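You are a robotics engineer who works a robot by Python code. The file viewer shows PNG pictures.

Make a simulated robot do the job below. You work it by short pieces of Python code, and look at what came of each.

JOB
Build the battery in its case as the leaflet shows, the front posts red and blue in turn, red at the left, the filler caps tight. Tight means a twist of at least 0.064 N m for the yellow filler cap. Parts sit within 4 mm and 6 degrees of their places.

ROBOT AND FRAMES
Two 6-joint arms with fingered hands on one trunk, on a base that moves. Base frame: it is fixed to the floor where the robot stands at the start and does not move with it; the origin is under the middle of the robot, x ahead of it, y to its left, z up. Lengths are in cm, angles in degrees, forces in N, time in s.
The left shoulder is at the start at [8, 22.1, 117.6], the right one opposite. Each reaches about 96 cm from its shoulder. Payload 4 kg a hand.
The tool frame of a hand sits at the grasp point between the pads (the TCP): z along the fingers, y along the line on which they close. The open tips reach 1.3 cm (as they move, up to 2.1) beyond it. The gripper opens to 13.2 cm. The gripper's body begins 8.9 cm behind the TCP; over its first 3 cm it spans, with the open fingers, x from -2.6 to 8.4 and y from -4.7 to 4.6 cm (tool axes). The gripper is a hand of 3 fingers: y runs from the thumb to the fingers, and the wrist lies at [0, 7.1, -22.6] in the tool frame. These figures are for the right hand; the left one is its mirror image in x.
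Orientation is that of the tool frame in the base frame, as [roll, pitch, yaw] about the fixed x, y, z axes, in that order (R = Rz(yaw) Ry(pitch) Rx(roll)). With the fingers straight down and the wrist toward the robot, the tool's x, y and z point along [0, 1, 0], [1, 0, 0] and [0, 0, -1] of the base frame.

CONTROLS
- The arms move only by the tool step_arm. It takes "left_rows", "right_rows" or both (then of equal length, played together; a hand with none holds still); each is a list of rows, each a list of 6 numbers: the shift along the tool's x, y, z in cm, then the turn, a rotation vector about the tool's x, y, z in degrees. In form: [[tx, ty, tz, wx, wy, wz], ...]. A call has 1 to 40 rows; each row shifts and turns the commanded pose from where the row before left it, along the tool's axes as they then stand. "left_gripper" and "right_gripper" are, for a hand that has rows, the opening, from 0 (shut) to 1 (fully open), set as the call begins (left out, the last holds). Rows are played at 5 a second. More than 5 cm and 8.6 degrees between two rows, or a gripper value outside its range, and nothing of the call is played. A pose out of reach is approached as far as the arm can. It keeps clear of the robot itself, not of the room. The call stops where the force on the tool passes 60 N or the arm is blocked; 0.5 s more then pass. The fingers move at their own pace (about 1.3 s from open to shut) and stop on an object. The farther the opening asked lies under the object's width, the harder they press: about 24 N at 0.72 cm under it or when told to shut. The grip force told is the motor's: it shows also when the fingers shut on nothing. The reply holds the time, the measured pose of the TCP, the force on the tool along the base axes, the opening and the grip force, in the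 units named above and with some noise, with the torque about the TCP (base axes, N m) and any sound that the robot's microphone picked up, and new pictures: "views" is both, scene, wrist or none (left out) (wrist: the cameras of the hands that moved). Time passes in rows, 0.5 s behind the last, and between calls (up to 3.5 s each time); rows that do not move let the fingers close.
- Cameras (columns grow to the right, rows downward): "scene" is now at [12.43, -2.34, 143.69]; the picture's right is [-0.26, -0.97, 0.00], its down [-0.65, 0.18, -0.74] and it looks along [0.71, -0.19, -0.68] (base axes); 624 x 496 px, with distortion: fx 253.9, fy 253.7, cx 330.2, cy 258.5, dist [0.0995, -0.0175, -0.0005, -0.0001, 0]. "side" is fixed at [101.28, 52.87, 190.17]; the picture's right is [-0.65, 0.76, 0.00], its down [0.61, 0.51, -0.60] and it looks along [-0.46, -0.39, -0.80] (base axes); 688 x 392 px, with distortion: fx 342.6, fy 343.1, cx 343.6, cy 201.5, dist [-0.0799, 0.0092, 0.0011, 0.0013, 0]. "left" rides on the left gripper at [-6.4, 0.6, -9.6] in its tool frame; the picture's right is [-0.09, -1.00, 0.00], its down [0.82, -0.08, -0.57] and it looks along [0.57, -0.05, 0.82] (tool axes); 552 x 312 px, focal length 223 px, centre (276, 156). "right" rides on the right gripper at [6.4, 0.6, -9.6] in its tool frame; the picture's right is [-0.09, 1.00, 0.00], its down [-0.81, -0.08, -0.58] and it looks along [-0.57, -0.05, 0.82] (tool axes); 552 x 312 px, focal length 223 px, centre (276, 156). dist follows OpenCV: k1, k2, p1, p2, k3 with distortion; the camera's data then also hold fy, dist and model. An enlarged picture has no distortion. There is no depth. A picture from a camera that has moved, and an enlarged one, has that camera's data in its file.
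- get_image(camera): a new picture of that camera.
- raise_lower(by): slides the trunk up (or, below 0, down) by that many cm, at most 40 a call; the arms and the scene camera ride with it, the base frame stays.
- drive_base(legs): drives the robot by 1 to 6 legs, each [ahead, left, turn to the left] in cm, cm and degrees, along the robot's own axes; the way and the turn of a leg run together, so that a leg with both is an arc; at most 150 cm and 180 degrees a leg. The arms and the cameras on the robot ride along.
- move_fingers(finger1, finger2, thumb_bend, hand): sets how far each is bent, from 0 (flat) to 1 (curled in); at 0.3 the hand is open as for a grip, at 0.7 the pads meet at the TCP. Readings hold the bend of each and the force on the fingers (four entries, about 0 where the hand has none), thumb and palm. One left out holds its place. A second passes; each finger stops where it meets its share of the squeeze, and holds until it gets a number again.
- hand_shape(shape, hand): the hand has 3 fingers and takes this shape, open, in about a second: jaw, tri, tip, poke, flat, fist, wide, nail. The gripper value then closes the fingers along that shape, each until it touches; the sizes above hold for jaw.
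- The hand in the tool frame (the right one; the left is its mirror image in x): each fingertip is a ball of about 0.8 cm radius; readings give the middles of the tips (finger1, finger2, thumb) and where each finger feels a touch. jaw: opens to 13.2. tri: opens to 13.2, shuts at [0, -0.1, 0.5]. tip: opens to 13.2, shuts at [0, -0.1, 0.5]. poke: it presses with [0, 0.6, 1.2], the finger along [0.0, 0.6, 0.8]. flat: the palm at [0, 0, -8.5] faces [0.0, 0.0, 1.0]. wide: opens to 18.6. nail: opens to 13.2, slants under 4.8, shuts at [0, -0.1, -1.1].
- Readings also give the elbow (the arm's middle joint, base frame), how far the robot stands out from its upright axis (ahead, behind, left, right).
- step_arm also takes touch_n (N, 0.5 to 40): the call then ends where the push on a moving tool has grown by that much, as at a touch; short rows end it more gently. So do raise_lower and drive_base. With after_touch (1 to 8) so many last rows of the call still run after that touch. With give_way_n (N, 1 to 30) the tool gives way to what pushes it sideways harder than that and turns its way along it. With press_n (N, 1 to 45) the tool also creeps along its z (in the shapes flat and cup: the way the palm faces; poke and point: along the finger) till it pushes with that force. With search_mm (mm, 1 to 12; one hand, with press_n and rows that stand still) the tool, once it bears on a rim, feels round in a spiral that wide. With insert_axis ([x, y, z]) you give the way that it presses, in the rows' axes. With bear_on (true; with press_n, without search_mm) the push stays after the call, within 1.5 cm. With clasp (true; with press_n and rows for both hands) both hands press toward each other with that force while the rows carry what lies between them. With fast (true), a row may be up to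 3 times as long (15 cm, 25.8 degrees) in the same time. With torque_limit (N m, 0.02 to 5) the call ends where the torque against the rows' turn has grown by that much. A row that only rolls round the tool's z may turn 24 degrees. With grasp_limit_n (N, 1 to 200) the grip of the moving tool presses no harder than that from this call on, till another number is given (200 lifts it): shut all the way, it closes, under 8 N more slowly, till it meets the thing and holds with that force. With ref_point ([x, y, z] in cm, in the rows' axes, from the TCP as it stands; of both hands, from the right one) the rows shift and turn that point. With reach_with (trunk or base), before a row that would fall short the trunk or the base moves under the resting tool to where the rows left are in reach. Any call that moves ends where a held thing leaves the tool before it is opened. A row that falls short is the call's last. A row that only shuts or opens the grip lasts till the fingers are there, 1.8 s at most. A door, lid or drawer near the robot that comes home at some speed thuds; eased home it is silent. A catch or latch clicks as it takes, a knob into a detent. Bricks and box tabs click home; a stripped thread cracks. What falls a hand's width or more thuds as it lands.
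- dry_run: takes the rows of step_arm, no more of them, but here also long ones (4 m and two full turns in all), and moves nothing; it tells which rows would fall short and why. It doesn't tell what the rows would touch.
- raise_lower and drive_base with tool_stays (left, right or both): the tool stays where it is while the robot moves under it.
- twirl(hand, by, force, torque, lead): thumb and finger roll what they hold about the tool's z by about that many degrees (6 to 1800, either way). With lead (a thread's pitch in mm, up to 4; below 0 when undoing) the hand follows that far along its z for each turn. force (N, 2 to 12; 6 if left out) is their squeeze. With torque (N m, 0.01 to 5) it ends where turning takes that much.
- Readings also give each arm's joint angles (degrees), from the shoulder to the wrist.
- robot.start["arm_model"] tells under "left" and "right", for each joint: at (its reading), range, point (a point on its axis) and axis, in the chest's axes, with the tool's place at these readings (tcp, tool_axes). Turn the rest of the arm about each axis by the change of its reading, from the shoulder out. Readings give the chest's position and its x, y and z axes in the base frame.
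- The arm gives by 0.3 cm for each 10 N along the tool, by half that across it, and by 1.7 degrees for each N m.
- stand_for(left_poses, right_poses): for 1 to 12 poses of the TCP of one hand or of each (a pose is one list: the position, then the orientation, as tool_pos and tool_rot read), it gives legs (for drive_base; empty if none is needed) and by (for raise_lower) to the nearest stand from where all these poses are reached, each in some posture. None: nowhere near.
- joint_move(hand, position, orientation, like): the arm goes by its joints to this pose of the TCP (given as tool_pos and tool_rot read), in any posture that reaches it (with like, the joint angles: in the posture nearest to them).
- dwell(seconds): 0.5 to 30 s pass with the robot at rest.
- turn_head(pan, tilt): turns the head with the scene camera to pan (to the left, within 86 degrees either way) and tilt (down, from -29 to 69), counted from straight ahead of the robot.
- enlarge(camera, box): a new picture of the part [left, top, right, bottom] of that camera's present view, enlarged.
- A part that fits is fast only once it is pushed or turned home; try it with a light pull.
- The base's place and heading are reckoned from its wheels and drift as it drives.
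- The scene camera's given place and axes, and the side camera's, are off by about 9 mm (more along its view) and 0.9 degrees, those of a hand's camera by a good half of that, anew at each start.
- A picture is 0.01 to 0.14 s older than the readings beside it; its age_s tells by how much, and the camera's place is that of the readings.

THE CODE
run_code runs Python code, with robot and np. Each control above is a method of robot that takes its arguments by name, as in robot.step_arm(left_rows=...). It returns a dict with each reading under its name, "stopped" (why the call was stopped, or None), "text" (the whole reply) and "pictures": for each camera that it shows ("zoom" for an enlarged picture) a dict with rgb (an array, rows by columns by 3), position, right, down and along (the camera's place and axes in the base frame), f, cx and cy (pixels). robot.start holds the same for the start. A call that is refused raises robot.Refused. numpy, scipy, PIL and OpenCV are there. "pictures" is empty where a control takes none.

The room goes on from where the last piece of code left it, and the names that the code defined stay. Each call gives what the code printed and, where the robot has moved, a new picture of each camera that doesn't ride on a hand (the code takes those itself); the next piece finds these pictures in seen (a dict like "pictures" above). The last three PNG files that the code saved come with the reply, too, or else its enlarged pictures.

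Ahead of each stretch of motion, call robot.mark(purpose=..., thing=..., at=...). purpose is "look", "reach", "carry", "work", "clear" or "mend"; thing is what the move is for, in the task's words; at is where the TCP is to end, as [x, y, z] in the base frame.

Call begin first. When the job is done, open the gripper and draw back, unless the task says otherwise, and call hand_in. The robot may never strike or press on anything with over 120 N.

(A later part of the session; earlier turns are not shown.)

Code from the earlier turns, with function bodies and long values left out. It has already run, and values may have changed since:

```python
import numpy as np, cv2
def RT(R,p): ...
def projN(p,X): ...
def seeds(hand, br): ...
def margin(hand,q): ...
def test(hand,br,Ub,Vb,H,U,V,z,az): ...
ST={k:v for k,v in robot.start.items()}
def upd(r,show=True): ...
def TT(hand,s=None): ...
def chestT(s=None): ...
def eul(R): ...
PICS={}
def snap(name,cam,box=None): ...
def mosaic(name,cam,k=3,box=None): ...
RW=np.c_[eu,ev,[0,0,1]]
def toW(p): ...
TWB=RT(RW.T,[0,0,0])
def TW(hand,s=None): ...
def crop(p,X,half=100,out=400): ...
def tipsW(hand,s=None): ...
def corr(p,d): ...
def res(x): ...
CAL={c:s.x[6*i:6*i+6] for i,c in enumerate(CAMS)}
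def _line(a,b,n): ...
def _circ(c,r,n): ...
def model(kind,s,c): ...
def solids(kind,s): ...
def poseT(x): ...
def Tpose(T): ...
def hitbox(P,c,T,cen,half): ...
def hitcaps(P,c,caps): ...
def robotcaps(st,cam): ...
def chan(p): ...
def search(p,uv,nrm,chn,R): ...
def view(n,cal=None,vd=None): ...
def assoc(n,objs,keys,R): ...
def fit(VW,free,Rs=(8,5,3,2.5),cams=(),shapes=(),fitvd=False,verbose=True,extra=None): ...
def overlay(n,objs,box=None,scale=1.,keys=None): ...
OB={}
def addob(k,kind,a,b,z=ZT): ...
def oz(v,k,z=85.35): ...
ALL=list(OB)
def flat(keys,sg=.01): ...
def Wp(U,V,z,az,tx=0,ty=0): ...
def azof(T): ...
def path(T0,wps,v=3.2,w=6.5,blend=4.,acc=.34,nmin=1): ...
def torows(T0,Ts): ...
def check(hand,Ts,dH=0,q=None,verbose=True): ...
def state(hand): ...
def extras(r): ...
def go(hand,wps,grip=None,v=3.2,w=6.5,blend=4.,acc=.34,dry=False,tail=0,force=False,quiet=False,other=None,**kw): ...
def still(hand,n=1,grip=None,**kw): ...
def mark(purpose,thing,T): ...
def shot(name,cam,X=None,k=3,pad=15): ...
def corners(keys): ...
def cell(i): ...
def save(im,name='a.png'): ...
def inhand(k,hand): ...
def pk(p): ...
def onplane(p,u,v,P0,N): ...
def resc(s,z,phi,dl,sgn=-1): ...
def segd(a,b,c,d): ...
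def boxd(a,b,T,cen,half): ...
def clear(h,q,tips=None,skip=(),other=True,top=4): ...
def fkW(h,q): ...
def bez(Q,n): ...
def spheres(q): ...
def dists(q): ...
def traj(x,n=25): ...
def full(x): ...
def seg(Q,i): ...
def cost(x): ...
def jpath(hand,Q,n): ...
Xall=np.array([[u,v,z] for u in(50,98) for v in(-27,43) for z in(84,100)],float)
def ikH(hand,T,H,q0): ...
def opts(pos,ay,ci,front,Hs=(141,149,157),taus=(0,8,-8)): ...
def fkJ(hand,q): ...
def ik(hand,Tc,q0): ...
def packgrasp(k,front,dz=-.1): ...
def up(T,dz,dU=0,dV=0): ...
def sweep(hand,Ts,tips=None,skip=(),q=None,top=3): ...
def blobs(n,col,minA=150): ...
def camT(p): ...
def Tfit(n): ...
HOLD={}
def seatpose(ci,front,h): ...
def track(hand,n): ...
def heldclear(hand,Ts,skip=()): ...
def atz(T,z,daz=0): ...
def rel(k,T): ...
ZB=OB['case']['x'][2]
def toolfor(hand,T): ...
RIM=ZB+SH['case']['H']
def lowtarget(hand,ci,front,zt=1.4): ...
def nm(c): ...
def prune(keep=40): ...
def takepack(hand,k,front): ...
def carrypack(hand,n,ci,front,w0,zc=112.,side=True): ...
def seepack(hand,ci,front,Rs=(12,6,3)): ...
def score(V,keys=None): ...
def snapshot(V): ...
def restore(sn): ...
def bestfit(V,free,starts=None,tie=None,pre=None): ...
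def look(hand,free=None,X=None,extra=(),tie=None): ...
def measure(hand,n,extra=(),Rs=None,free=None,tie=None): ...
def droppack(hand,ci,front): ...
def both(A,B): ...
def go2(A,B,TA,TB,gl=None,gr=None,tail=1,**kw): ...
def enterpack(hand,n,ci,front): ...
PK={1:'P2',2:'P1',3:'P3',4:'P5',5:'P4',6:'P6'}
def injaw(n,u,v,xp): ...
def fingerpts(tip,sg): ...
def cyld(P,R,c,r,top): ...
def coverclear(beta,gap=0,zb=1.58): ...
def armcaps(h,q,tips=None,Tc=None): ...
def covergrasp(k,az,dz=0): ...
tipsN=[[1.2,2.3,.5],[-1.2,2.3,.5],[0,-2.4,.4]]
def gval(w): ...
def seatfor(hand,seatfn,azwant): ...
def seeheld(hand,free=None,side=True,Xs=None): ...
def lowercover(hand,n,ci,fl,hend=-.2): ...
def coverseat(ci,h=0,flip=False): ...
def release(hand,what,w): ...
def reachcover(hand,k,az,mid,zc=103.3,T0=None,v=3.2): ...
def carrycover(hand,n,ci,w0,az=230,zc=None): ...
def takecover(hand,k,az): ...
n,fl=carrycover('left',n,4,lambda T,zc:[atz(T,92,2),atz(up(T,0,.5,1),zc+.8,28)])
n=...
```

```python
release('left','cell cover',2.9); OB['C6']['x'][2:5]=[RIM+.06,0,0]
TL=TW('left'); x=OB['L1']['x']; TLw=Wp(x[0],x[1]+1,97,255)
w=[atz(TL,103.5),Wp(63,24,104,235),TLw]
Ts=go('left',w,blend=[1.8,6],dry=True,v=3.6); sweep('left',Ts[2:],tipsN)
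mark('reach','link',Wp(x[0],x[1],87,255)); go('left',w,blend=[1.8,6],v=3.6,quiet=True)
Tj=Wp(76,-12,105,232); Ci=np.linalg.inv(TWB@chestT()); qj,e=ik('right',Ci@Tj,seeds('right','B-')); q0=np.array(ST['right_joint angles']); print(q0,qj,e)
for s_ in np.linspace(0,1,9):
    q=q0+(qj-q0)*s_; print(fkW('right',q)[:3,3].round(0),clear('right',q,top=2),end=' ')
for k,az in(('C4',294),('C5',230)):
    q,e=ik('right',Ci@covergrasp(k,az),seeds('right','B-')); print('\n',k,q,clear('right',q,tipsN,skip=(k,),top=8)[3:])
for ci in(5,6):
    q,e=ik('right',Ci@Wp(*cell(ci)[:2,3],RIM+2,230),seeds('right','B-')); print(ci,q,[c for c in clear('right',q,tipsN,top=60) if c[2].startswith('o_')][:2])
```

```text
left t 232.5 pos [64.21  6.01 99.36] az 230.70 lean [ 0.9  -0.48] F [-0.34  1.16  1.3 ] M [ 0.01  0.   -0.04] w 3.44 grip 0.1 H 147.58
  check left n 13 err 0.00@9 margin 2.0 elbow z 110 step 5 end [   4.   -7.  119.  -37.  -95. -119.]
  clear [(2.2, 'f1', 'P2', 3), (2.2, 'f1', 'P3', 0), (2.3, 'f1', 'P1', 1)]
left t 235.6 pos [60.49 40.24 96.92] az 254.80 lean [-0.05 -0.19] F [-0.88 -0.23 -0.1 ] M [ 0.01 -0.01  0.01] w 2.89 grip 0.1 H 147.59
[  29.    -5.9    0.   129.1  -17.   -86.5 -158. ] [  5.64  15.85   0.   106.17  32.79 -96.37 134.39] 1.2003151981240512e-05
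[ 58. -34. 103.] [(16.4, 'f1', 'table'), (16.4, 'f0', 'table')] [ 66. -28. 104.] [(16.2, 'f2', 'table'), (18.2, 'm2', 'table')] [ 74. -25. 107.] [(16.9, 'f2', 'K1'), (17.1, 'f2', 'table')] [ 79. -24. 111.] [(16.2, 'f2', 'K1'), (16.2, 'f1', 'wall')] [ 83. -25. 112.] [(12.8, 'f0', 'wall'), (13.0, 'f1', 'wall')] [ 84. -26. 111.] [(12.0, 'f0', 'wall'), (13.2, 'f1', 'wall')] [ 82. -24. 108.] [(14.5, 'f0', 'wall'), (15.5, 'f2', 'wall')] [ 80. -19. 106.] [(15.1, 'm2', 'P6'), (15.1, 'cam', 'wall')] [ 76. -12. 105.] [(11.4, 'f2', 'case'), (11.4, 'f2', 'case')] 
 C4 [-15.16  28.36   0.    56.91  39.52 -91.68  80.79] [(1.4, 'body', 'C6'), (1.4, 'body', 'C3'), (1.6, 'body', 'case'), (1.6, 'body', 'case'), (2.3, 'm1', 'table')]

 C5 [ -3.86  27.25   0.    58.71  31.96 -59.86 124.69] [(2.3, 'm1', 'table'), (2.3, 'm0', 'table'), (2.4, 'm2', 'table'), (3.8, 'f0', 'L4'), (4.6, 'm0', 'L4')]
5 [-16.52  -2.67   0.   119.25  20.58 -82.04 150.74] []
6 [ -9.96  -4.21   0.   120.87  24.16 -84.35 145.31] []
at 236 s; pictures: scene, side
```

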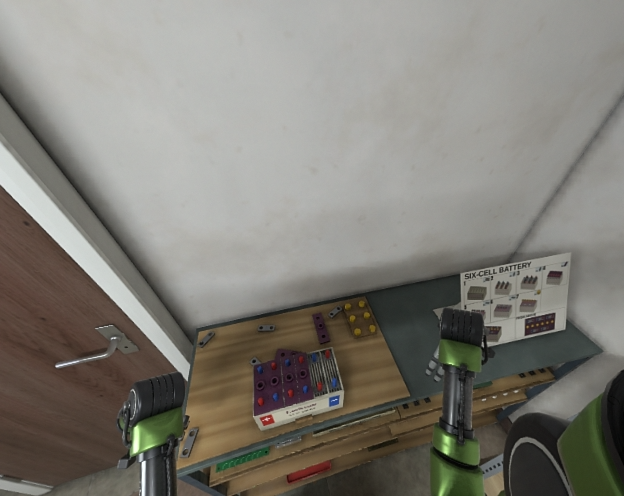

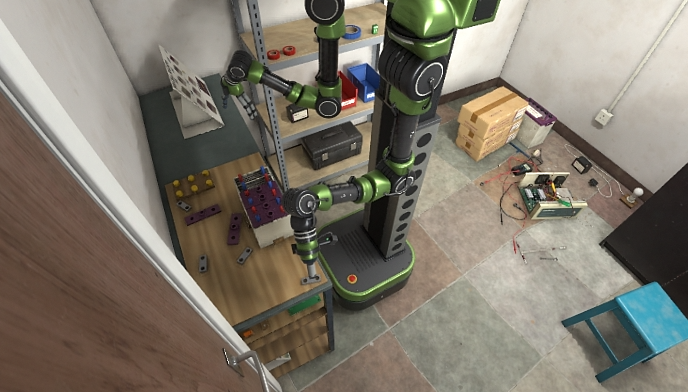

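```python
Tj=Wp(79,-9,102.5,230); qj,e=ik('right',Ci@Tj,qj); Tb=RT(RW,[0,0,0])@Tj
G=covergrasp('C5',230); mark('reach','cell cover',G)
r=upd(robot.joint_move(hand='right',position=[float(a) for a in Tb[:3,3]],orientation=[float(a) for a in eul(Tb[:3,:3])],like=[float(a) for a in qj])); extras(r); state('right'); print(ST['right_joint angles'])
w=[up(G,6),up(G,1.7)]; Ts=go('right',w,dry=True); sweep('right',Ts,tipsN,skip=('C5',))
go('right',w,grip=gval(3.4),v=2.4,tail=2,quiet=True)
n=takecover('right','C5',230)
save(overlay(n,ALL,[350,50,1350,750],.7))
```

```text
right t 242.3 pos [ 78.97  -8.94 102.48] az 229.90 lean [0.06 0.08] F [ 0.04 -0.09 -0.7 ] M [ 0.02 -0.    0.  ] w 13.16 grip 0.1 H 147.64
[1.7, 17.6, 0.0, 99.5, 30.1, -89.3, 136.2]
  check right n 8 err 0.00@5 margin 27.6 elbow z 113 step 7 end [ -4.  26.  63.  31. -63. 127.]
  clear [(2.5, 'f1', 'table', 7), (4.9, 'f0', 'L4', 6), (6.3, 'cam', 'wall', 5)]
right t 244.7 pos [85.63 -3.96 88.98] az 230.00 lean [0.06 0.08] F [0.09 0.04 0.  ] M [-0.02  0.    0.  ] w 3.41 grip 0.0 H 147.64
R82 score 303 vd [ 0.07  0.16  0.07  0.02  0.03 -0.04] [('R82', 'C5', 90, 0.48)]
off [-0.2   0.11 -1.71 -0.01  0.   -0.15]
STOPPED: stopped in row 9 (right hand): the force on the tool changed by as much as was asked; the commanded pose now lies on the row's line, as far along as the tool got
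right t 247.0 pos [85.97 -4.05 87.25] az 229.90 lean [0.06 0.08] F [ 0.29 -0.21  1.2 ] M [0.01 0.   0.  ] w 3.48 grip 0.0 H 147.63
right t 248.5 pos [85.95 -4.03 87.21] az 229.90 lean [0.06 0.08] F [0.02 0.22 0.2 ] M [-0.    0.01 -0.01] w 2.12 grip 3.5 H 147.63
right t 249.5 pos [85.95 -4.05 87.24] az 229.90 lean [0.06 0.08] F [ 1.15 -0.2  -0.3 ] M [-0.02  0.02 -0.03] w 1.7 grip 6.4 H 147.64
[[1.21, 1.01, 0.38], [-1.18, 1.33, 0.47], [-0.01, -1.93, 0.33]] [0.8, 2.6, 0.1, 0.0, 3.2, 0.0] [[0.47, 0.67, 0.33], [-0.88, 0.88, 0.56], [-0.18, -1.23, 0.45]]
R83 score 230 vd [ 0.08  0.18 -0.01 -0.05  0.07 -0.06] [('R83', 'C5', 68, 0.59)]
in hand [ -0.2    0.02   2.04 179.98  -0.01 -41.79]
at 250 s; pictures: scene, side, a.png
```

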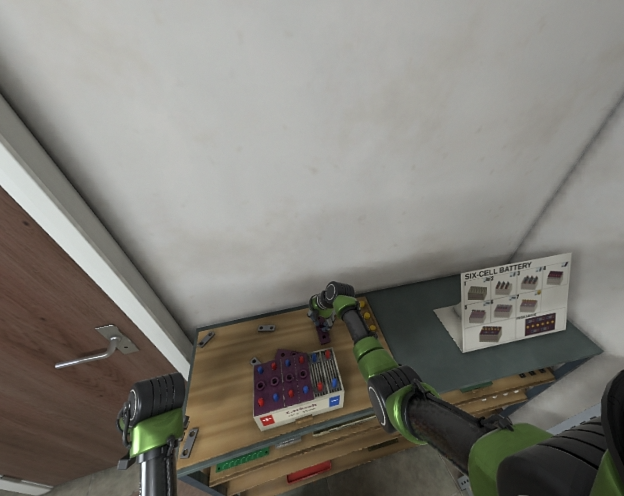

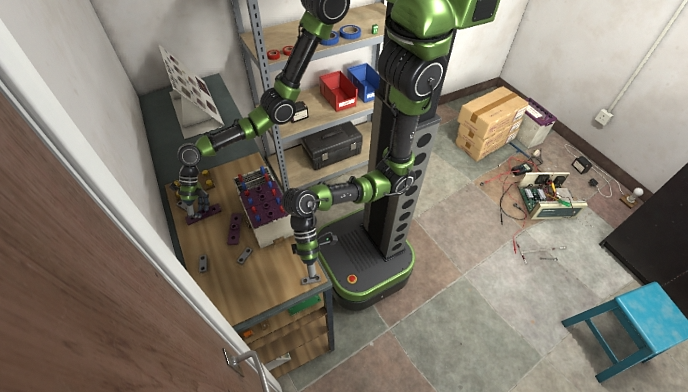

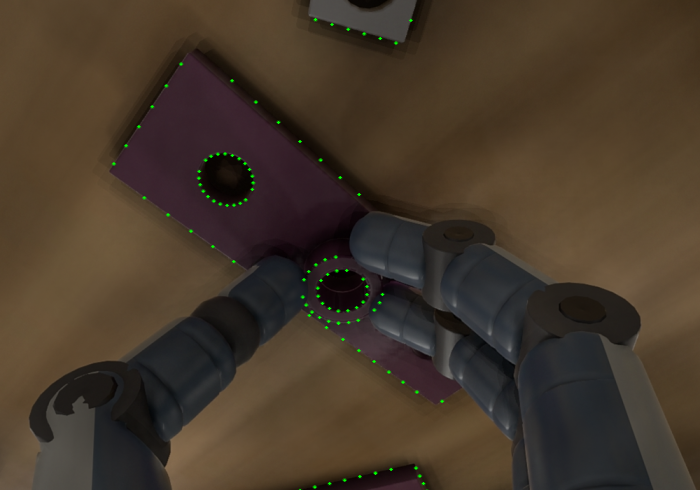

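```python
n,fl=carrycover('right',n,5,lambda T,zc:[atz(T,91.5),atz(up(T,0,-5,1.5),zc+.7)])
if np.abs(rel('C5',coverseat(5,0,fl))[:2]).max()<.5: n=lowercover('right',n,5,fl,-.3)
save(overlay(n,ALL,[350,50,1350,750],.7))
```

```text
check right n 14 err 0.00@2 margin 16.4 elbow z 110 step 7 end [-17.  -1. 124.  19. -87. 155.]
  held [(0.8, 'P4', 13), (1.7, 'P5', 13), (1.8, 'P6', 13), (2.1, 'C6', 13)]
  clear [(1.7, 'f1', 'table', 0), (2.2, 'f1', 'P4', 13), (2.9, 'f0', 'P6', 10)]
right t 253.1 pos [ 64.57   1.78 102.91] az 227.40 lean [0.2  0.22] F [ 0.77  0.51 -0.2 ] M [ 0.01  0.   -0.03] w 1.39 grip 6.7 H 147.38
[1.0, 4.9, 0.0, 0.1, 4.9, 0.1]
R84 score 1028 vd [ 0.01  0.24  0.17 -0.08 -0.03  0.01] [('R84', 'C5', 62, 0.88), ('S85', 'C5', 96, 0.33)]
slip [-0.06 -0.02 -0.09 -0.91  0.9   0.72]
to seat [-0.06  0.02  3.5  -0.8   0.75  0.96]
STOPPED: stopped in row 12 (right hand): the force on the tool changed by as much as was asked; the commanded pose now lies on the row's line, as far along as the tool got
right t 256.0 pos [64.45  1.91 99.44] az 226.30 lean [0.68 1.01] F [-0.82 -0.1  -0.3 ] M [0.05 0.02 0.  ] w 1.34 grip 6.9 H 147.37
R86 score 944 vd [ 0.12  0.26  0.08 -0.06  0.03 -0.02] [('R86', 'C5', 41, 1.0), ('S87', 'C5', 62, 0.33)]
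slip [-0.02 -0.02  0.05 -0.79 -0.26  0.14]
to seat [-0.03  0.11  0.08 -0.76 -0.04  0.03] [1.2, 5.5, 0.0, 0.0, 5.9, 0.0]
at 256 s; pictures: scene, side, a.png
```

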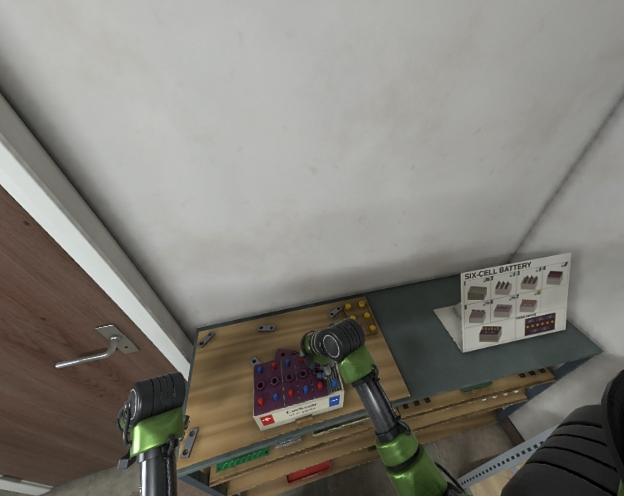

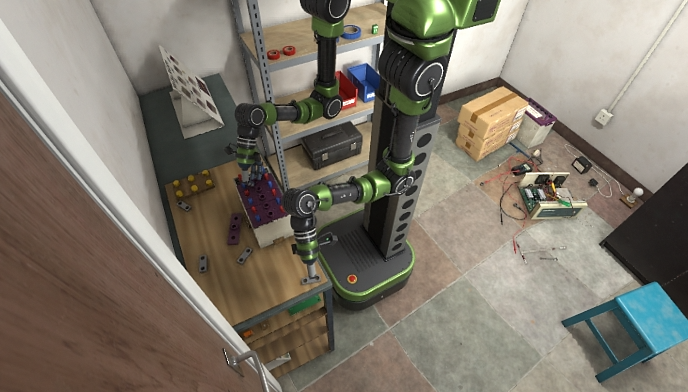

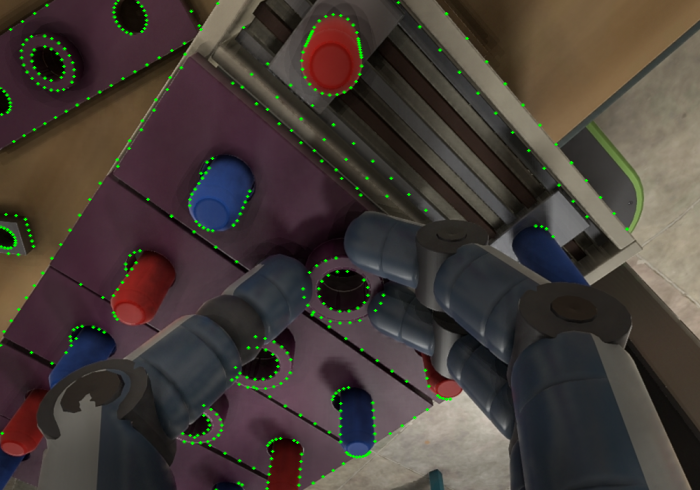

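```python
release('right','cell cover',2.9); OB['C5']['x'][2:5]=[RIM+.06,0,0]
CAL['right']=CAL['right']+[.02,.13,.01,0,.03,0]; CAL['left']=CAL['left']+[-.05,.08,.05,0,.01,-.06]
G=covergrasp('C4',295); T0=TW('right'); w=[atz(T0,103.4),atz(up(G,0,1.5,0),103.2,-6),up(G,7,1.0,0),up(G,1.7)]; bl=[1.8,3,3]
Ts=go('right',w,blend=bl,dry=True); sweep('right',Ts[2:],tipsN,skip=('C4',),top=5)
mark('reach','cell cover',G); go('right',w,blend=bl,tail=2,grip=gval(3.4),quiet=True,v=2.8)
n=takecover('right','C4',295)
save(overlay(n,ALL,[350,50,1350,750],.7))
```

```text
right t 257.1 pos [64.43  1.87 99.39] az 226.30 lean [0.62 0.93] F [ 0.29 -0.21  0.5 ] M [ 0.01  0.03 -0.01] w 3.17 grip 0.0 H 147.38
  check right n 17 err 0.00@11 margin 8.1 elbow z 110 step 7 end [-15.  28.  61.  40. -95.  82.]
  clear [(1.6, 'f1', 'P4', 3), (1.9, 'f2', 'P5', 1), (2.0, 'body', 'C3', 14), (2.0, 'body', 'C6', 14), (2.3, 'body', 'case', 14)]
right t 261.4 pos [76.98  7.88 88.98] az 294.80 lean [0.09 0.04] F [-0.26  0.12 -0.6 ] M [-0.02 -0.02  0.02] w 3.54 grip 0.1 H 147.45
R88 score 123 vd [-0.02  0.16  0.1  -0.13 -0.01 -0.04] [('R88', 'C4', 94, 0.45)]
off [ 0.04 -0.05 -1.7  -0.04  0.06  0.04]
STOPPED: stopped in row 9 (right hand): the force on the tool changed by as much as was asked; the commanded pose now lies on the row's line, as far along as the tool got
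right t 263.8 pos [77.02  7.81 87.31] az 294.80 lean [0.05 0.13] F [ 0.21 -1.1   1.8 ] M [-0.01  0.01 -0.01] w 3.34 grip 0.1 H 147.45
right t 264.8 pos [76.99  7.8  87.34] az 294.80 lean [0.05 0.13] F [ 0.11 -1.67  2.8 ] M [-0.01  0.04 -0.01] w 1.35 grip 1.1 H 147.45
right t 265.5 pos [76.97  7.82 87.29] az 294.90 lean [0.09 0.04] F [0.06 0.13 2.  ] M [-0.04 -0.03  0.03] w 1.35 grip 8.9 H 147.45
[[1.16, 1.23, 0.65], [-1.18, 1.01, 0.47], [0.0, -2.03, 0.4]] [6.5, 3.8, 0.0, 0.0, 8.6, 0.0] [[0.97, 0.66, 0.85], [-0.83, 0.63, 0.72], [0.21, -1.42, 0.49]]
R89 score 97 vd [-0.04  0.17  0.11 -0.12 -0.01 -0.04] [('R89', 'C4', 76, 0.51)]
in hand [   0.13   -0.16    2.03 -179.93   -0.02  -41.05]
at 266 s; pictures: scene, side, a.png
```

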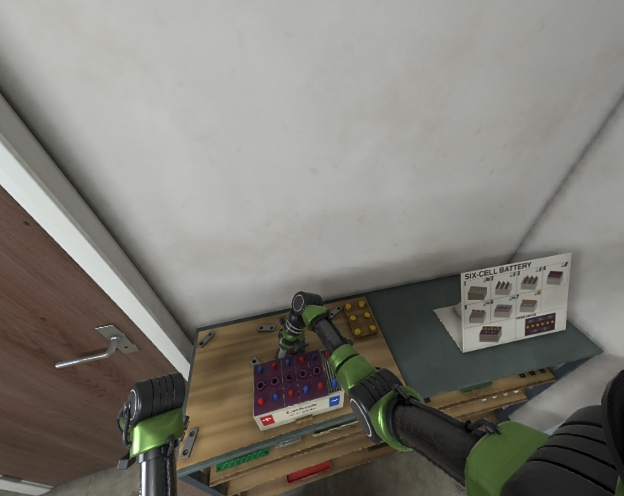

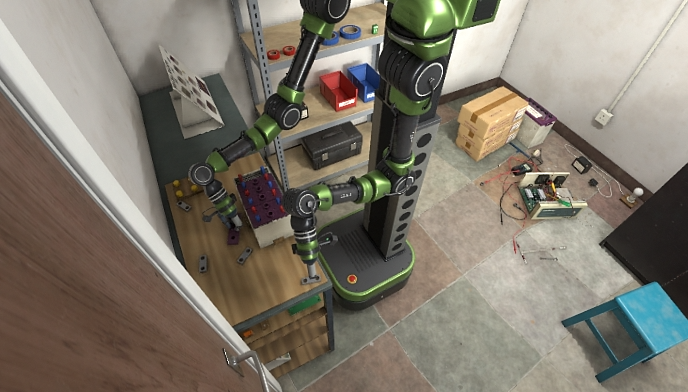

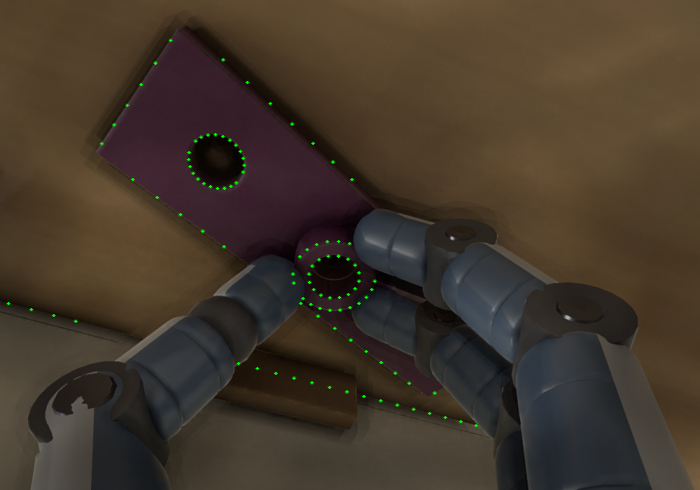

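```python
n,fl=carrycover('right',n,6,lambda T,zc:[atz(up(T,0,1,0),94),atz(up(T,0,1.2,-.5),zc+1.2,-14)])
if np.abs(rel('C4',coverseat(6,0,fl))[:2]).max()<.5: n=lowercover('right',n,6,fl,-.3)
save(overlay(n,ALL,[350,50,1350,750],.7))
```

```text
check right n 18 err 0.00@2 margin 9.0 elbow z 110 step 6 end [-10.  -2. 126.  23. -90. 150.]
  held [(0.8, 'P6', 17), (1.6, 'case', 0), (1.8, 'P4', 17), (2.1, 'C5', 5)]
  clear [(1.5, 'f0', 'table', 0), (1.7, 'body', 'C3', 0), (1.7, 'body', 'C6', 0)]
right t 269.8 pos [ 64.19  -2.32 102.87] az 227.80 lean [0.07 0.07] F [-0.39 -1.22 -0.3 ] M [0.   0.02 0.01] w 1.31 grip 7.0 H 147.48
[4.4, 3.1, 0.1, 0.0, 6.9, 0.0]
R90 score 882 vd [ 0.07  0.1   0.04  0.01  0.02 -0.04] [('R90', 'C4', 71, 0.97), ('S91', 'C4', 97, 0.31)]
slip [-0.01 -0.03  0.03 -1.03  1.05 -1.43]
to seat [ 0.11 -0.07  3.51 -1.05  0.98 -1.46]
STOPPED: stopped in row 13 (right hand): the force on the tool changed by as much as was asked; the commanded pose now lies on the row's line, as far along as the tool got
right t 272.8 pos [64.11 -2.15 99.46] az 229.30 lean [0.84 1.13] F [0.84 0.32 0.1 ] M [0.05 0.02 0.  ] w 1.37 grip 8.2 H 147.47
R92 score 825 vd [ 0.1   0.11  0.07  0.09  0.12 -0.  ] [('R92', 'C4', 55, 0.67), ('S93', 'C4', 60, 0.29)]
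slip [ 0.01 -0.03  0.02 -0.69  0.08 -0.19]
to seat [-0.   -0.04  0.09 -0.67  0.28 -0.19] [5.5, 3.3, 0.0, 0.0, 7.6, 0.0]
at 273 s; pictures: scene, side, a.png
```

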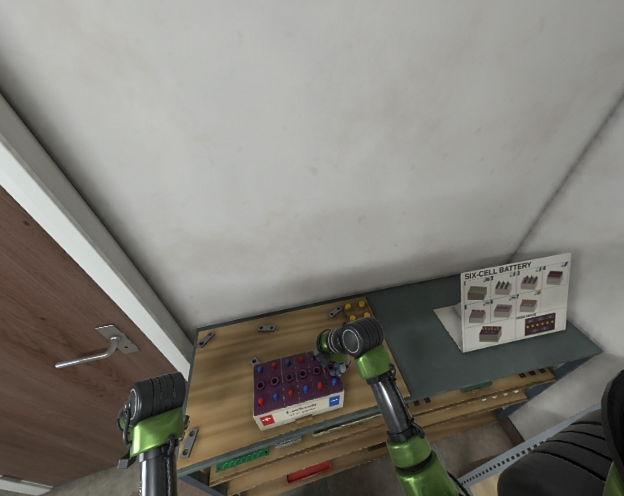

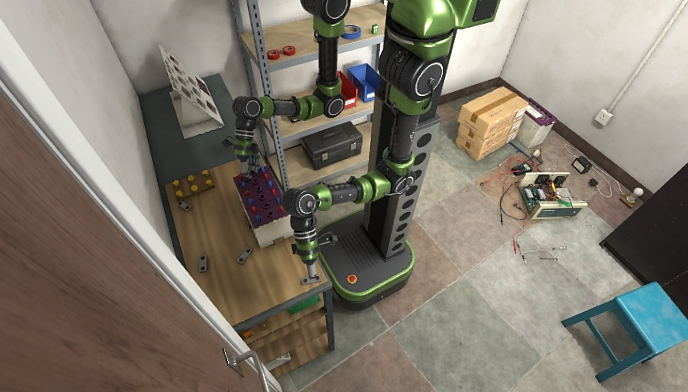

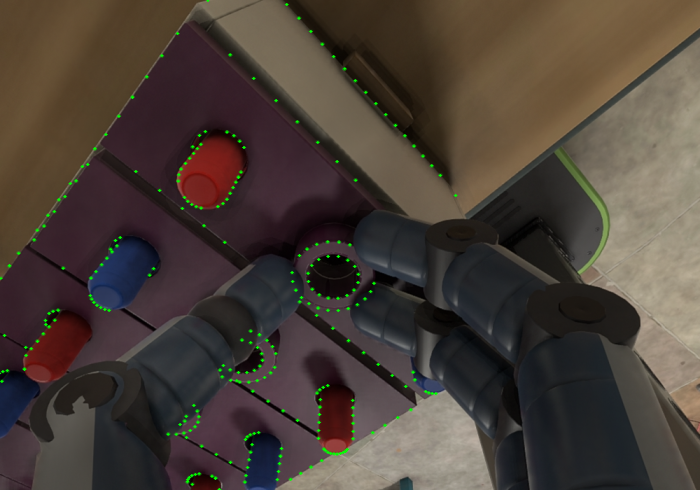

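```python
release('right','cell cover',2.9); OB['C4']['x'][2:5]=[RIM+.06,0,0]
T0=TW('right'); w=[atz(T0,104),atz(up(T0,0,2,-8),107)]; Ts=go('right',w,blend=2,dry=True); sweep('right',Ts[2:],tipsN); go('right',w,blend=2,quiet=True)
Tj=Wp(68,-22,107,145); Ci=np.linalg.inv(TWB@chestT()); qj,e=ik('right',Ci@Tj,seeds('right','B+')); q0=np.array(ST['right_joint angles']); print(q0,qj,e)
mc=min(clear('right',q0+(qj-q0)*s_,top=1)[0] for s_ in np.linspace(0,1,15)); print(mc)
assert mc[0]>3
Tb=RT(RW,[0,0,0])@Tj; mark('reach','link',Wp(91,16.7,87,165))
r=upd(robot.joint_move(hand='right',position=[float(a) for a in Tb[:3,3]],orientation=[float(a) for a in eul(Tb[:3,:3])],like=[float(a) for a in qj])); extras(r); state('right')
mark('reach','link',Wp(60.6,39.2,87,255))
r=upd(robot.hand_shape(shape='nail',hand='left')); extras(r); state('left'); print(ST['left_fingertips'],ST['left_bend'],ST['left_shape'])
s=nm('S'); c=nm('C'); shot(s,'side',Xall,6,2); shot(c,'scene',Xall,5,4); n=nm('L'); shot(n,'left'); n2=nm('R'); shot(n2,'right')
CV={1:'C1',2:'C2',3:'C3',4:'C6',5:'C5',6:'C4'}
fr={k:[0,1,5] for k in list(PK.values())+['case','L1','L2','L3','L4','L5']}; fr.update({k:[0,1,2,3,4,5] for k in CV.values()})
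sd,stat=fit({m:ALL for m in(n,n2,s,c)},fr,Rs=(6,4,3),fitvd=True); print(OB['case']['x'])
for ci in range(1,7): print(ci,rel(PK[ci],cell(ci))[[0,1,5]],rel(CV[ci],cell(ci)))
save(PICS[n]['rgb'][::2,::2],'a.png'); save(overlay(c,ALL,None,.8),'b.png')
```

```text
right t 274.3 pos [64.08 -2.18 99.47] az 229.30 lean [0.84 1.13] F [0.29 0.65 0.9 ] M [0.01 0.01 0.01] w 2.88 grip 0.0 H 147.48
  check right n 6 err 0.00@2 margin 14.5 elbow z 110 step 5 end [   5.    3.  127.   33. -100.  142.]
  clear [(3.6, 'f2', 'P6', 0), (4.5, 'f2', 'C4', 0), (5.0, 'f2', 'P4', 0)]
right t 276.0 pos [ 65.9  -10.17 106.93] az 229.30 lean [0.9 1.2] F [-0.15 -0.17  0.6 ] M [-0.02  0.02  0.  ] w 2.88 grip 0.1 H 147.48
[   4.9    2.     0.   128.2   32.9 -100.5  141.3] [   7.62    4.86    0.    125.1   -17.66  -93.36 -158.88] 1.4718414318390421e-05
(7.7, 'f2', 'P6')
right t 282.2 pos [ 68.09 -22.06 107.02] az 144.80 lean [0.14 0.02] F [-0.45 -0.5  -0.1 ] M [-0.02 -0.01 -0.04] w 2.88 grip 0.1 H 147.48
left t 283.1 pos [60.63 40.26 96.92] az 254.80 lean [-0.12 -0.07] F [-0.85  0.53 -0.2 ] M [-0.    0.01 -0.04] w 13.17 grip 0.1 H 147.48
[[-1.21, 7.22, 0.63], [1.22, 7.11, 0.55], [0.01, -7.27, 0.52]] [0.31, 0.31, 0.3] nail
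L96 pts 233 med px 0.15; R97 pts 341 med px 0.35; S94 pts 1207 med px 0.20; C95 pts 1294 med px 0.30; 
[64.39  7.88 85.25  0.    0.   -1.08]
1 [ -0.1   -0.04 179.84] [-0.15 -0.   12.19 -0.77  0.09 -0.49]
2 [ 0.01  0.08 -0.31] [-0.01  0.01 12.2  -5.03 -0.35 -0.93]
3 [ -0.08   0.1  179.88] [-0.01  0.09 12.2   0.4  -0.06 -0.71]
4 [-0.11  0.04 -0.08] [ -0.01   0.12  12.19   0.76  -0.05 179.84]
5 [ -0.1    0.11 179.81] [-0.11  0.14 12.19 -0.65 -0.12  0.22]
6 [-0.07 -0.05  0.07] [-0.04 -0.06 12.14 -0.32 -0.01  0.07]
at 283 s; pictures: scene, side, a.png, b.png
```

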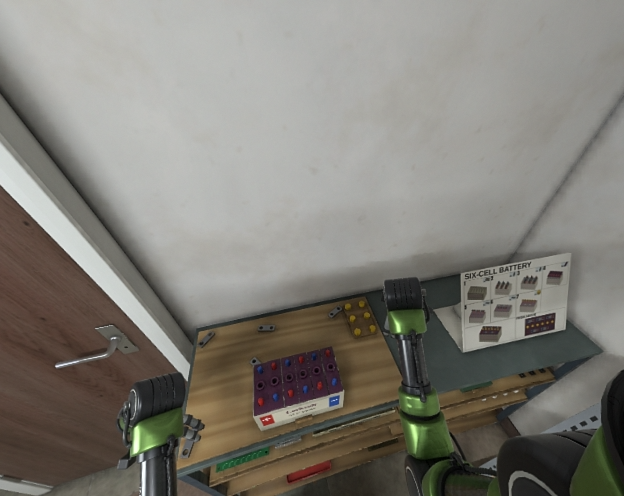

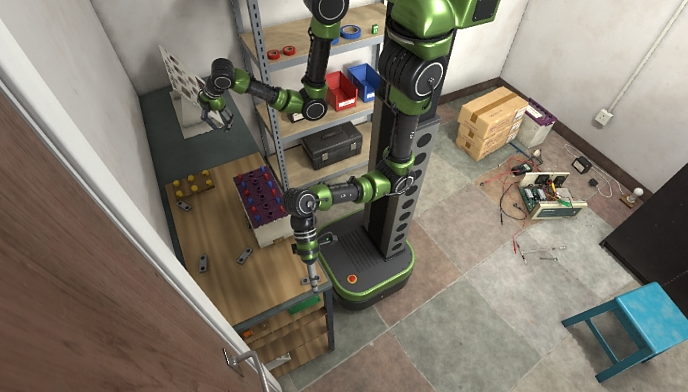

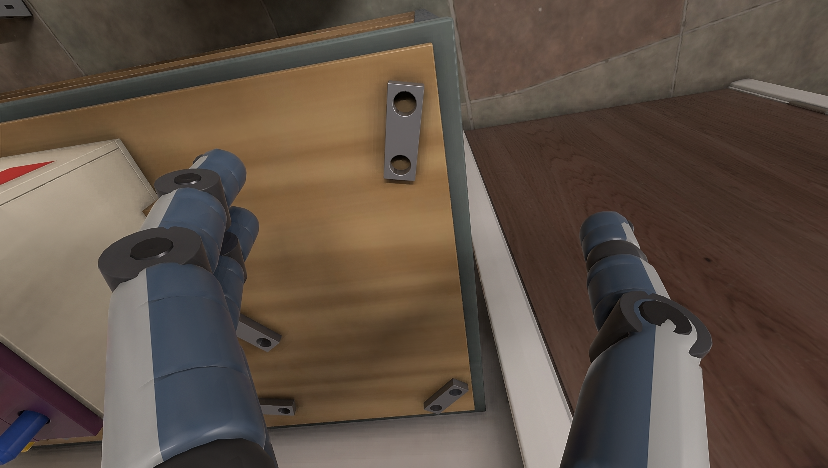

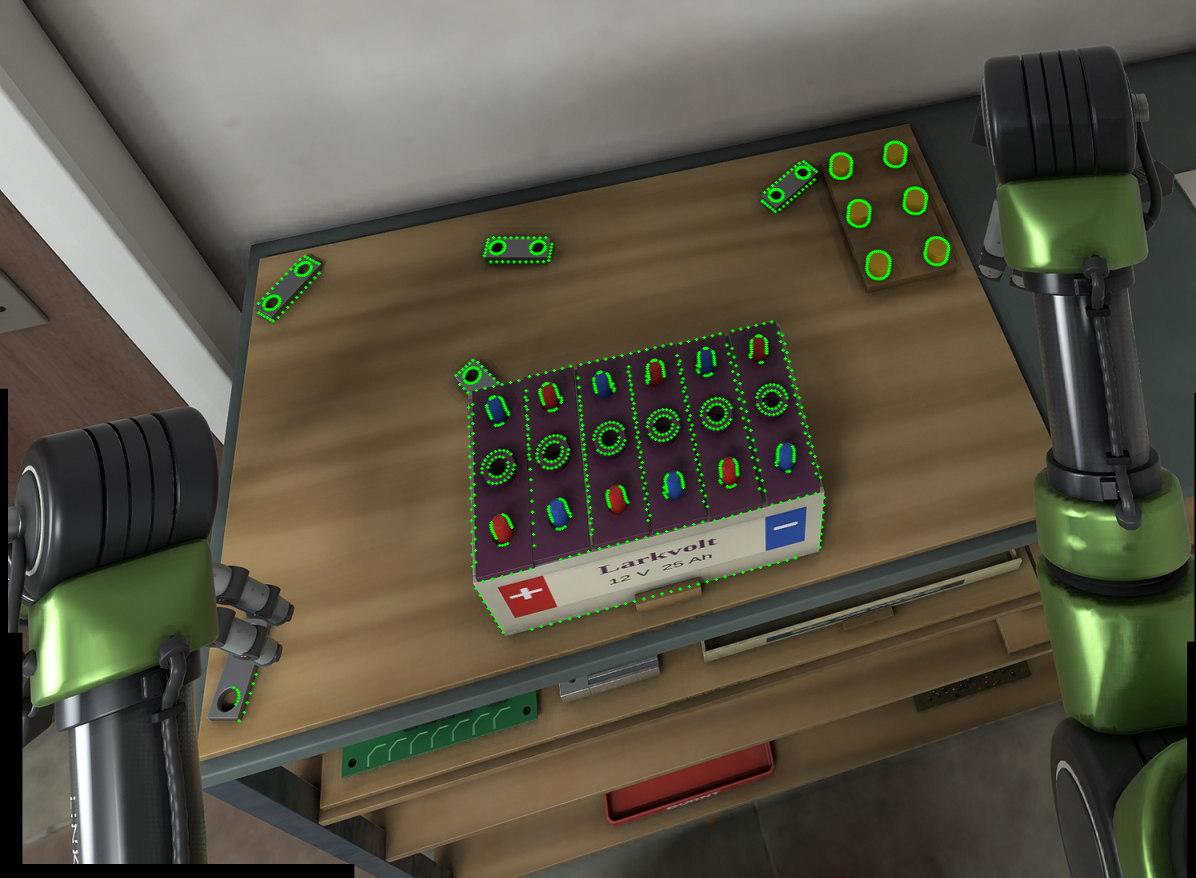

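```python
for k in CV.values(): OB[k]['x'][2:5]=[RIM+.07,0,0]
fr={k:[0,1,5] for k in CV.values()}; sd,stat=fit({m:ALL for m in(n,n2,s,c)},fr,Rs=(4,3),fitvd=True); print([(m,k,stat[(m,k)][0],round(float(stat[(m,k)][1]),2)) for m in(s,c) for k in CV.values() if (m,k) in stat])
for ci in range(1,7): print(ci,rel(CV[ci],cell(ci)))
ic=crop(view(c),cell(2)[:3,3]+[0,0,13],170,520)
x=OB['L1']['x']; G=Wp(x[0],x[1],ZB+3.2,x[5]+270); mark('reach','link',up(G,-2.5))
go('left',[G],grip=gval(3.3),v=2,tail=3,T0=Tfit(n)); print(ST['left_fingertips'],ST['left_bend'])
n=look('left',{'L1':[0,1,5]}); p=view(n); im=overlay(n,ALL,None,1); T=Tfit(n)
for t in np.array(ST['left_fingertips'])@T[:3,:3].T+T[:3,3]:
    u=projN(p,t); cv2.circle(im,(int(u[0]),int(u[1])),int(.8/((t-p['position'])@p['along'])*p['f']),(255,255,0),1)
save(im[150:750,350:1350],'a.png'); save(ic,'b.png')
```

```text
L96 pts 234 med px 0.15; R97 pts 340 med px 0.34; S94 pts 1212 med px 0.21; C95 pts 1300 med px 0.29; 
[('S94', 'C1', 66, 0.12), ('S94', 'C2', 69, 0.21), ('S94', 'C3', 59, 0.13), ('S94', 'C6', 78, 0.13), ('S94', 'C5', 69, 0.22), ('S94', 'C4', 78, 0.35), ('C95', 'C1', 73, 0.18), ('C95', 'C2', 75, 0.26), ('C95', 'C3', 81, 0.19), ('C95', 'C6', 87, 0.27), ('C95', 'C5', 91, 0.18), ('C95', 'C4', 90, 0.21)]
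1 [-0.15  0.02 12.2   0.    0.   -0.48]
2 [-0.02  0.18 12.2   0.    0.   -0.43]
3 [-0.01  0.08 12.2   0.    0.   -0.74]
4 [ -0.01   0.14  12.2    0.     0.   179.87]
5 [-0.11  0.16 12.2   0.    0.    0.21]
6 [-0.05 -0.03 12.2   0.    0.    0.09]
  check left n 7 err 0.00@2 margin 20.6 elbow z 110 step 3 end [   3.   -9.  107.  -38.  -85. -109.]
left t 285.4 pos [60.72 39.17 88.43] az 255.30 lean [-0.12 -0.07] F [-0.36 -0.46 -0.1 ] M [ 0.02 -0.02 -0.01] w 3.3 grip 0.1 H 147.48
[[-1.17, 2.42, -1.12], [1.21, 2.5, -1.05], [0.0, -2.6, -1.21]] [0.65, 0.64, 0.48]
L98 score 76 vd [-0.01  0.04 -0.04 -0.06 -0.02  0.01] [('L98', 'L1', 75, 0.29)]
at 285 s; pictures: scene, side, a.png, b.png
```

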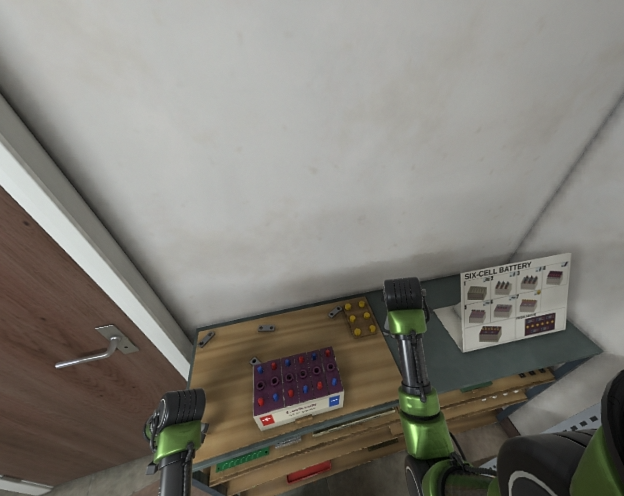

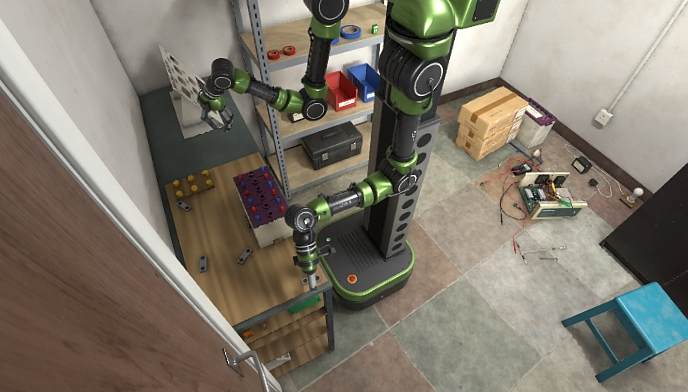

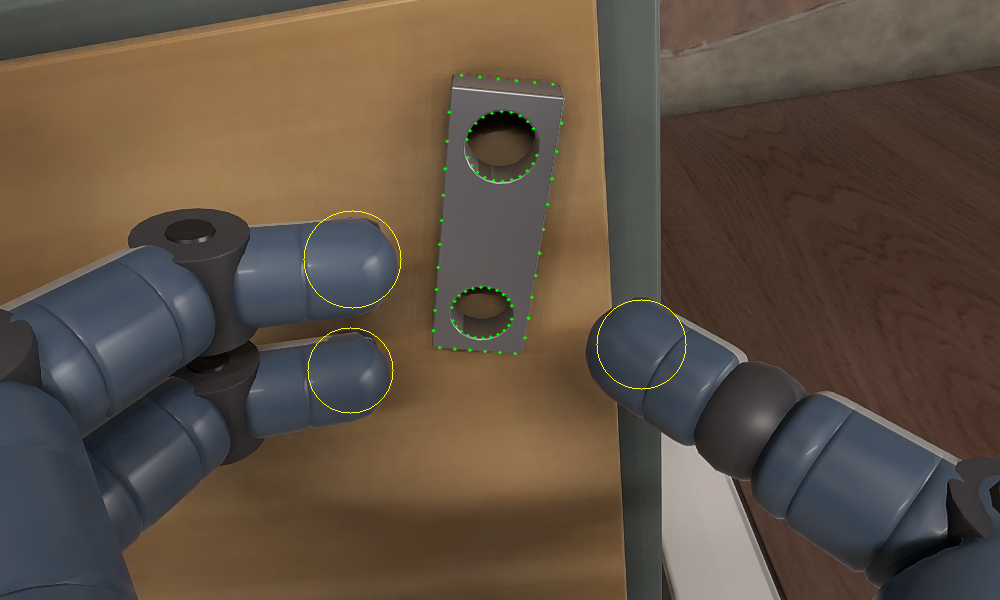

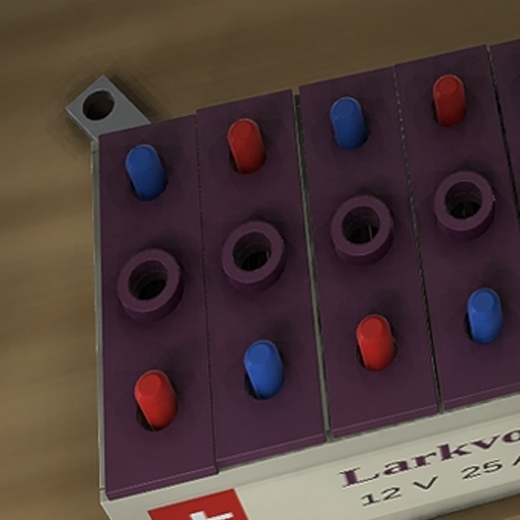

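```python
def linkgrasp(k,az,z=0.,s=0.,tau=0.):
    "tips' middle over the link, s along its length; z is the TCP's height over the board for an upright hand"
    x=OB[k]['x']; ax=np.radians(x[5]); a=x[5]+90+180*round((az-x[5]-90)/180)
    T=Wp(x[0]+s*np.cos(ax),x[1]+s*np.sin(ax),ZB+z+1.1,a,0,tau); return T@RT(np.eye(3),[0,.04,1.1])
def takelink(hand,n,k,az,s=0.,tau=0.):
    G=linkgrasp(k,az,-.75,s,tau); h=Tfit(n)[2,3]-G[2,3]; print('off',Tpose(np.linalg.inv(linkgrasp(k,az,0,s,tau))@Tfit(n)))
    go(hand,[up(G,h-.4),G],T0=Tfit(n),v=.45,blend=.3,touch_n=2.5,quiet=True)
    still(hand,3,grip=0.,grasp_limit_n=6,press_n=3); print(ST[hand+'_fingertips'],ST[hand+'_finger forces'],ST.get(hand+'_touch'))
    n=look(hand,{k:[0,1,2,3,4,5]}); HOLD[hand]=(k,np.linalg.inv(Tfit(n))@poseT(OB[k]['x'])); print('in hand',Tpose(HOLD[hand][1]),OB[k]['x']); return n
n=takelink('left',n,'L1',255)
save(overlay(n,ALL,[350,150,1350,750],.8))
```

```text
off [ 0.01 -0.04 -3.14 -0.   -0.07 -0.12]
STOPPED: stopped in row 11 (left hand): the force on the tool changed by as much as was asked; the commanded pose now lies on the row's line, as far along as the tool got
left t 288.4 pos [60.64 39.2  84.83] az 255.40 lean [-0.22 -0.05] F [0.14 0.48 1.1 ] M [ 0.02 -0.02  0.01] w 3.3 grip 0.0 H 147.47
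left t 290.6 pos [60.75 39.26 84.84] az 255.40 lean [-0.22 -0.05] F [0.4  0.37 3.7 ] M [-0.   -0.04  0.02] w 1.87 grip 5.9 H 147.48
[[-1.12, 1.67, -1.12], [1.18, 1.71, -1.08], [0.01, -1.75, -1.28]] [3.1, 2.9, 0.0, 0.1, 7.1, 0.1] [[-1.08, 1.03, -1.18], [1.18, 1.06, -1.05], [0.04, -1.24, -0.95]]
L99 score 55 vd [ 0.  0.  0. -0. -0. -0.] [('L99', 'L1', 70, 0.37)]
in hand [  -0.02    0.05   -0.52 -179.62   -0.26    0.26] [ 60.65  39.11  85.26   0.29   0.33 -14.78]
at 291 s; pictures: scene, side, a.png
```

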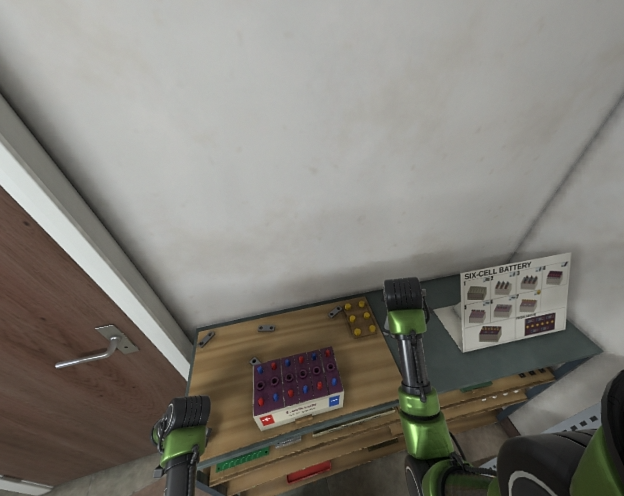

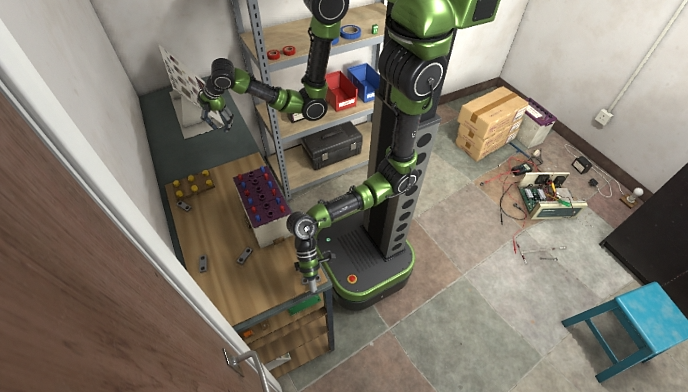

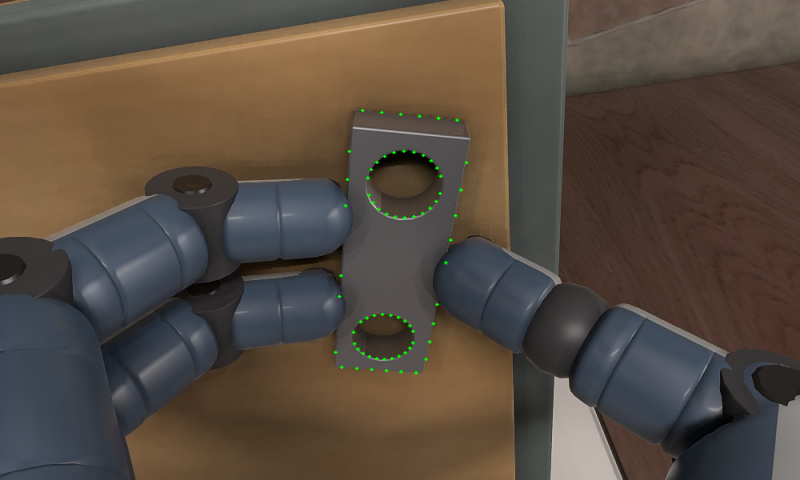

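```python
print(injaw(n,350+192/.8,150+183/.8,-2.1),injaw(n,350+5/.8,150+268/.8,-2.2))
_fp0=fingerpts
def fingerpts(tip,sg):
    if tip[2]>-.3: return _fp0(tip,sg)
    ty=sg*tip[1]; a1=np.radians(np.interp(ty,[.8,1.7,3.2],[72,65,54])); a2=np.radians(np.interp(ty,[.8,1.7,3.2],[38,32,21]))
    t=np.array(tip,float); j1=t+2.5*np.array([0,sg*np.sin(a1),-np.cos(a1)]); j2=j1+3.4*np.array([0,sg*np.sin(a2),-np.cos(a2)])
    P=np.r_[t+(j1-t)*np.linspace(0,1,7)[:,None],j1+(j2-j1)*np.linspace(.15,1,6)[:,None]]; return P,np.r_[np.linspace(.7,1.0,7),np.linspace(1.0,1.15,6)]
print(fingerpts([-1.12,1.67,-1.12],1)[0][[6,-1]])
def post(ci,back):
    T=poseT(OB[PK[ci]]['x']); P=[(T@[sg*4.2,0,0,1])[:3] for sg in(1,-1)]; return max(P,key=lambda p:p[0]) if back else min(P,key=lambda p:p[0])
def linkseat(ci,back,h=0,flip=False):
    a,b=post(ci,back),post(ci+1,back); m=(a+b)/2; d=a-b
    return poseT([m[0],m[1],RIM+.79+h,0,0,np.degrees(np.arctan2(d[1],d[0]))+(180 if flip else 0)])
for ci,bk in((1,1),(3,1),(5,1),(2,0),(4,0)): print(ci,bk,Tpose(linkseat(ci,bk)),np.linalg.norm(post(ci,bk)-post(ci+1,bk)))
def carrylink(hand,n,ci,back,w0,zc=None,v=3):
    k=HOLD[hand][0]; fl=seatfor(hand,lambda f:linkseat(ci,back,0,f),180); Th=toolfor(hand,linkseat(ci,back,2.85,fl)); zc=zc or Th[2,3]+1.1
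    T0=Tfit(n); w=w0(T0,zc)+[atz(Th,zc),Th]; bl=[3]*(len(w)-2)+[1.2]
    Ts=go(hand,w,T0=T0,v=v,w=5.5,blend=bl,dry=True); heldclear(hand,Ts); sweep(hand,Ts[1:],skip=(k,),top=4)
    mark('carry','link',Th); go(hand,w,T0=T0,v=v,w=5.5,blend=bl,tail=1,acc=.26,quiet=True); print(ST[hand+'_finger forces'])
    n=seeheld(hand); print('to seat',rel(k,linkseat(ci,back,0,fl))); return n,fl
def lowerlink(hand,n,ci,back,fl):
    k=HOLD[hand][0]; h=rel(k,linkseat(ci,back,0,fl))[2]
    go(hand,[toolfor(hand,linkseat(ci,back,min(h-.05,2.5),fl)),toolfor(hand,linkseat(ci,back,-.3,fl))],T0=Tfit(n),v=.4,w=1.5,blend=.1,touch_n=2.5,quiet=True,tail=1)
    n=seeheld(hand); print('to seat',rel(k,linkseat(ci,back,0,fl)),ST[hand+'_finger forces'],ST.get(hand+'_touch')); return n
n,fl=carrylink('left',n,1,1,lambda T,zc:[atz(T,91),atz(up(T,0,3,-7),zc+.6,-25)])
save(overlay(n,ALL,[350,50,1350,750],.8))
```

```text
[-2.1   3.83 -2.11] [-2.2   5.36 -4.98]
[[-1.12  3.94 -2.17]
 [-1.12  5.75 -5.04]]
1 1 [68.7  15.8  98.17  0.    0.   90.44] 3.89319298549452
3 1 [68.5   7.87 98.17  0.    0.   88.43] 4.050116421780292
5 1 [68.36 -0.17 98.17  0.    0.   89.38] 4.140617747518468
2 0 [60.24 12.06 98.17  0.    0.   87.77] 3.9985030225615255
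4 0 [60.02  4.05 98.17  0.    0.   89.09] 3.9218044449060097
  check left n 18 err 0.00@5 margin 12.7 elbow z 110 step 5 end [ -23.    4.  114.  -14.  -81. -159.]
  held [(0.7, 'P2', 17), (0.8, 'P1', 17), (2.3, 'P3', 17), (2.7, 'C1', 17)]
  clear [(0.8, 'f0', 'P2', 16), (0.8, 'f1', 'P1', 16), (1.9, 'f1', 'C2', 16), (2.0, 'f0', 'C1', 16)]
STOPPED: stopped in row 20 (left hand): the held thing left the tool; the commanded pose is now the measured one
left t 294.8 pos [ 68.43  15.97 101.47] az 181.50 lean [-0.39 -0.21] F [0.19 0.61 0.3 ] M [0.01 0.01 0.01] w 0.47 grip 0.1 H 147.52
[0.0, 0.1, 0.0, 0.0, 0.0, 0.0]
L100 score 857 vd [ 0.06  0.03  0.02 -0.05  0.05  0.04] [('L100', 'L1', 16, 1.04), ('S101', 'L1', 17, 1.34)]
slip [-0.2   0.07  0.28  1.34  0.68 -1.6 ]
to seat [-0.42 -0.28  4.06  1.39  0.69 -0.81]
at 295 s; pictures: scene, side, a.png
```

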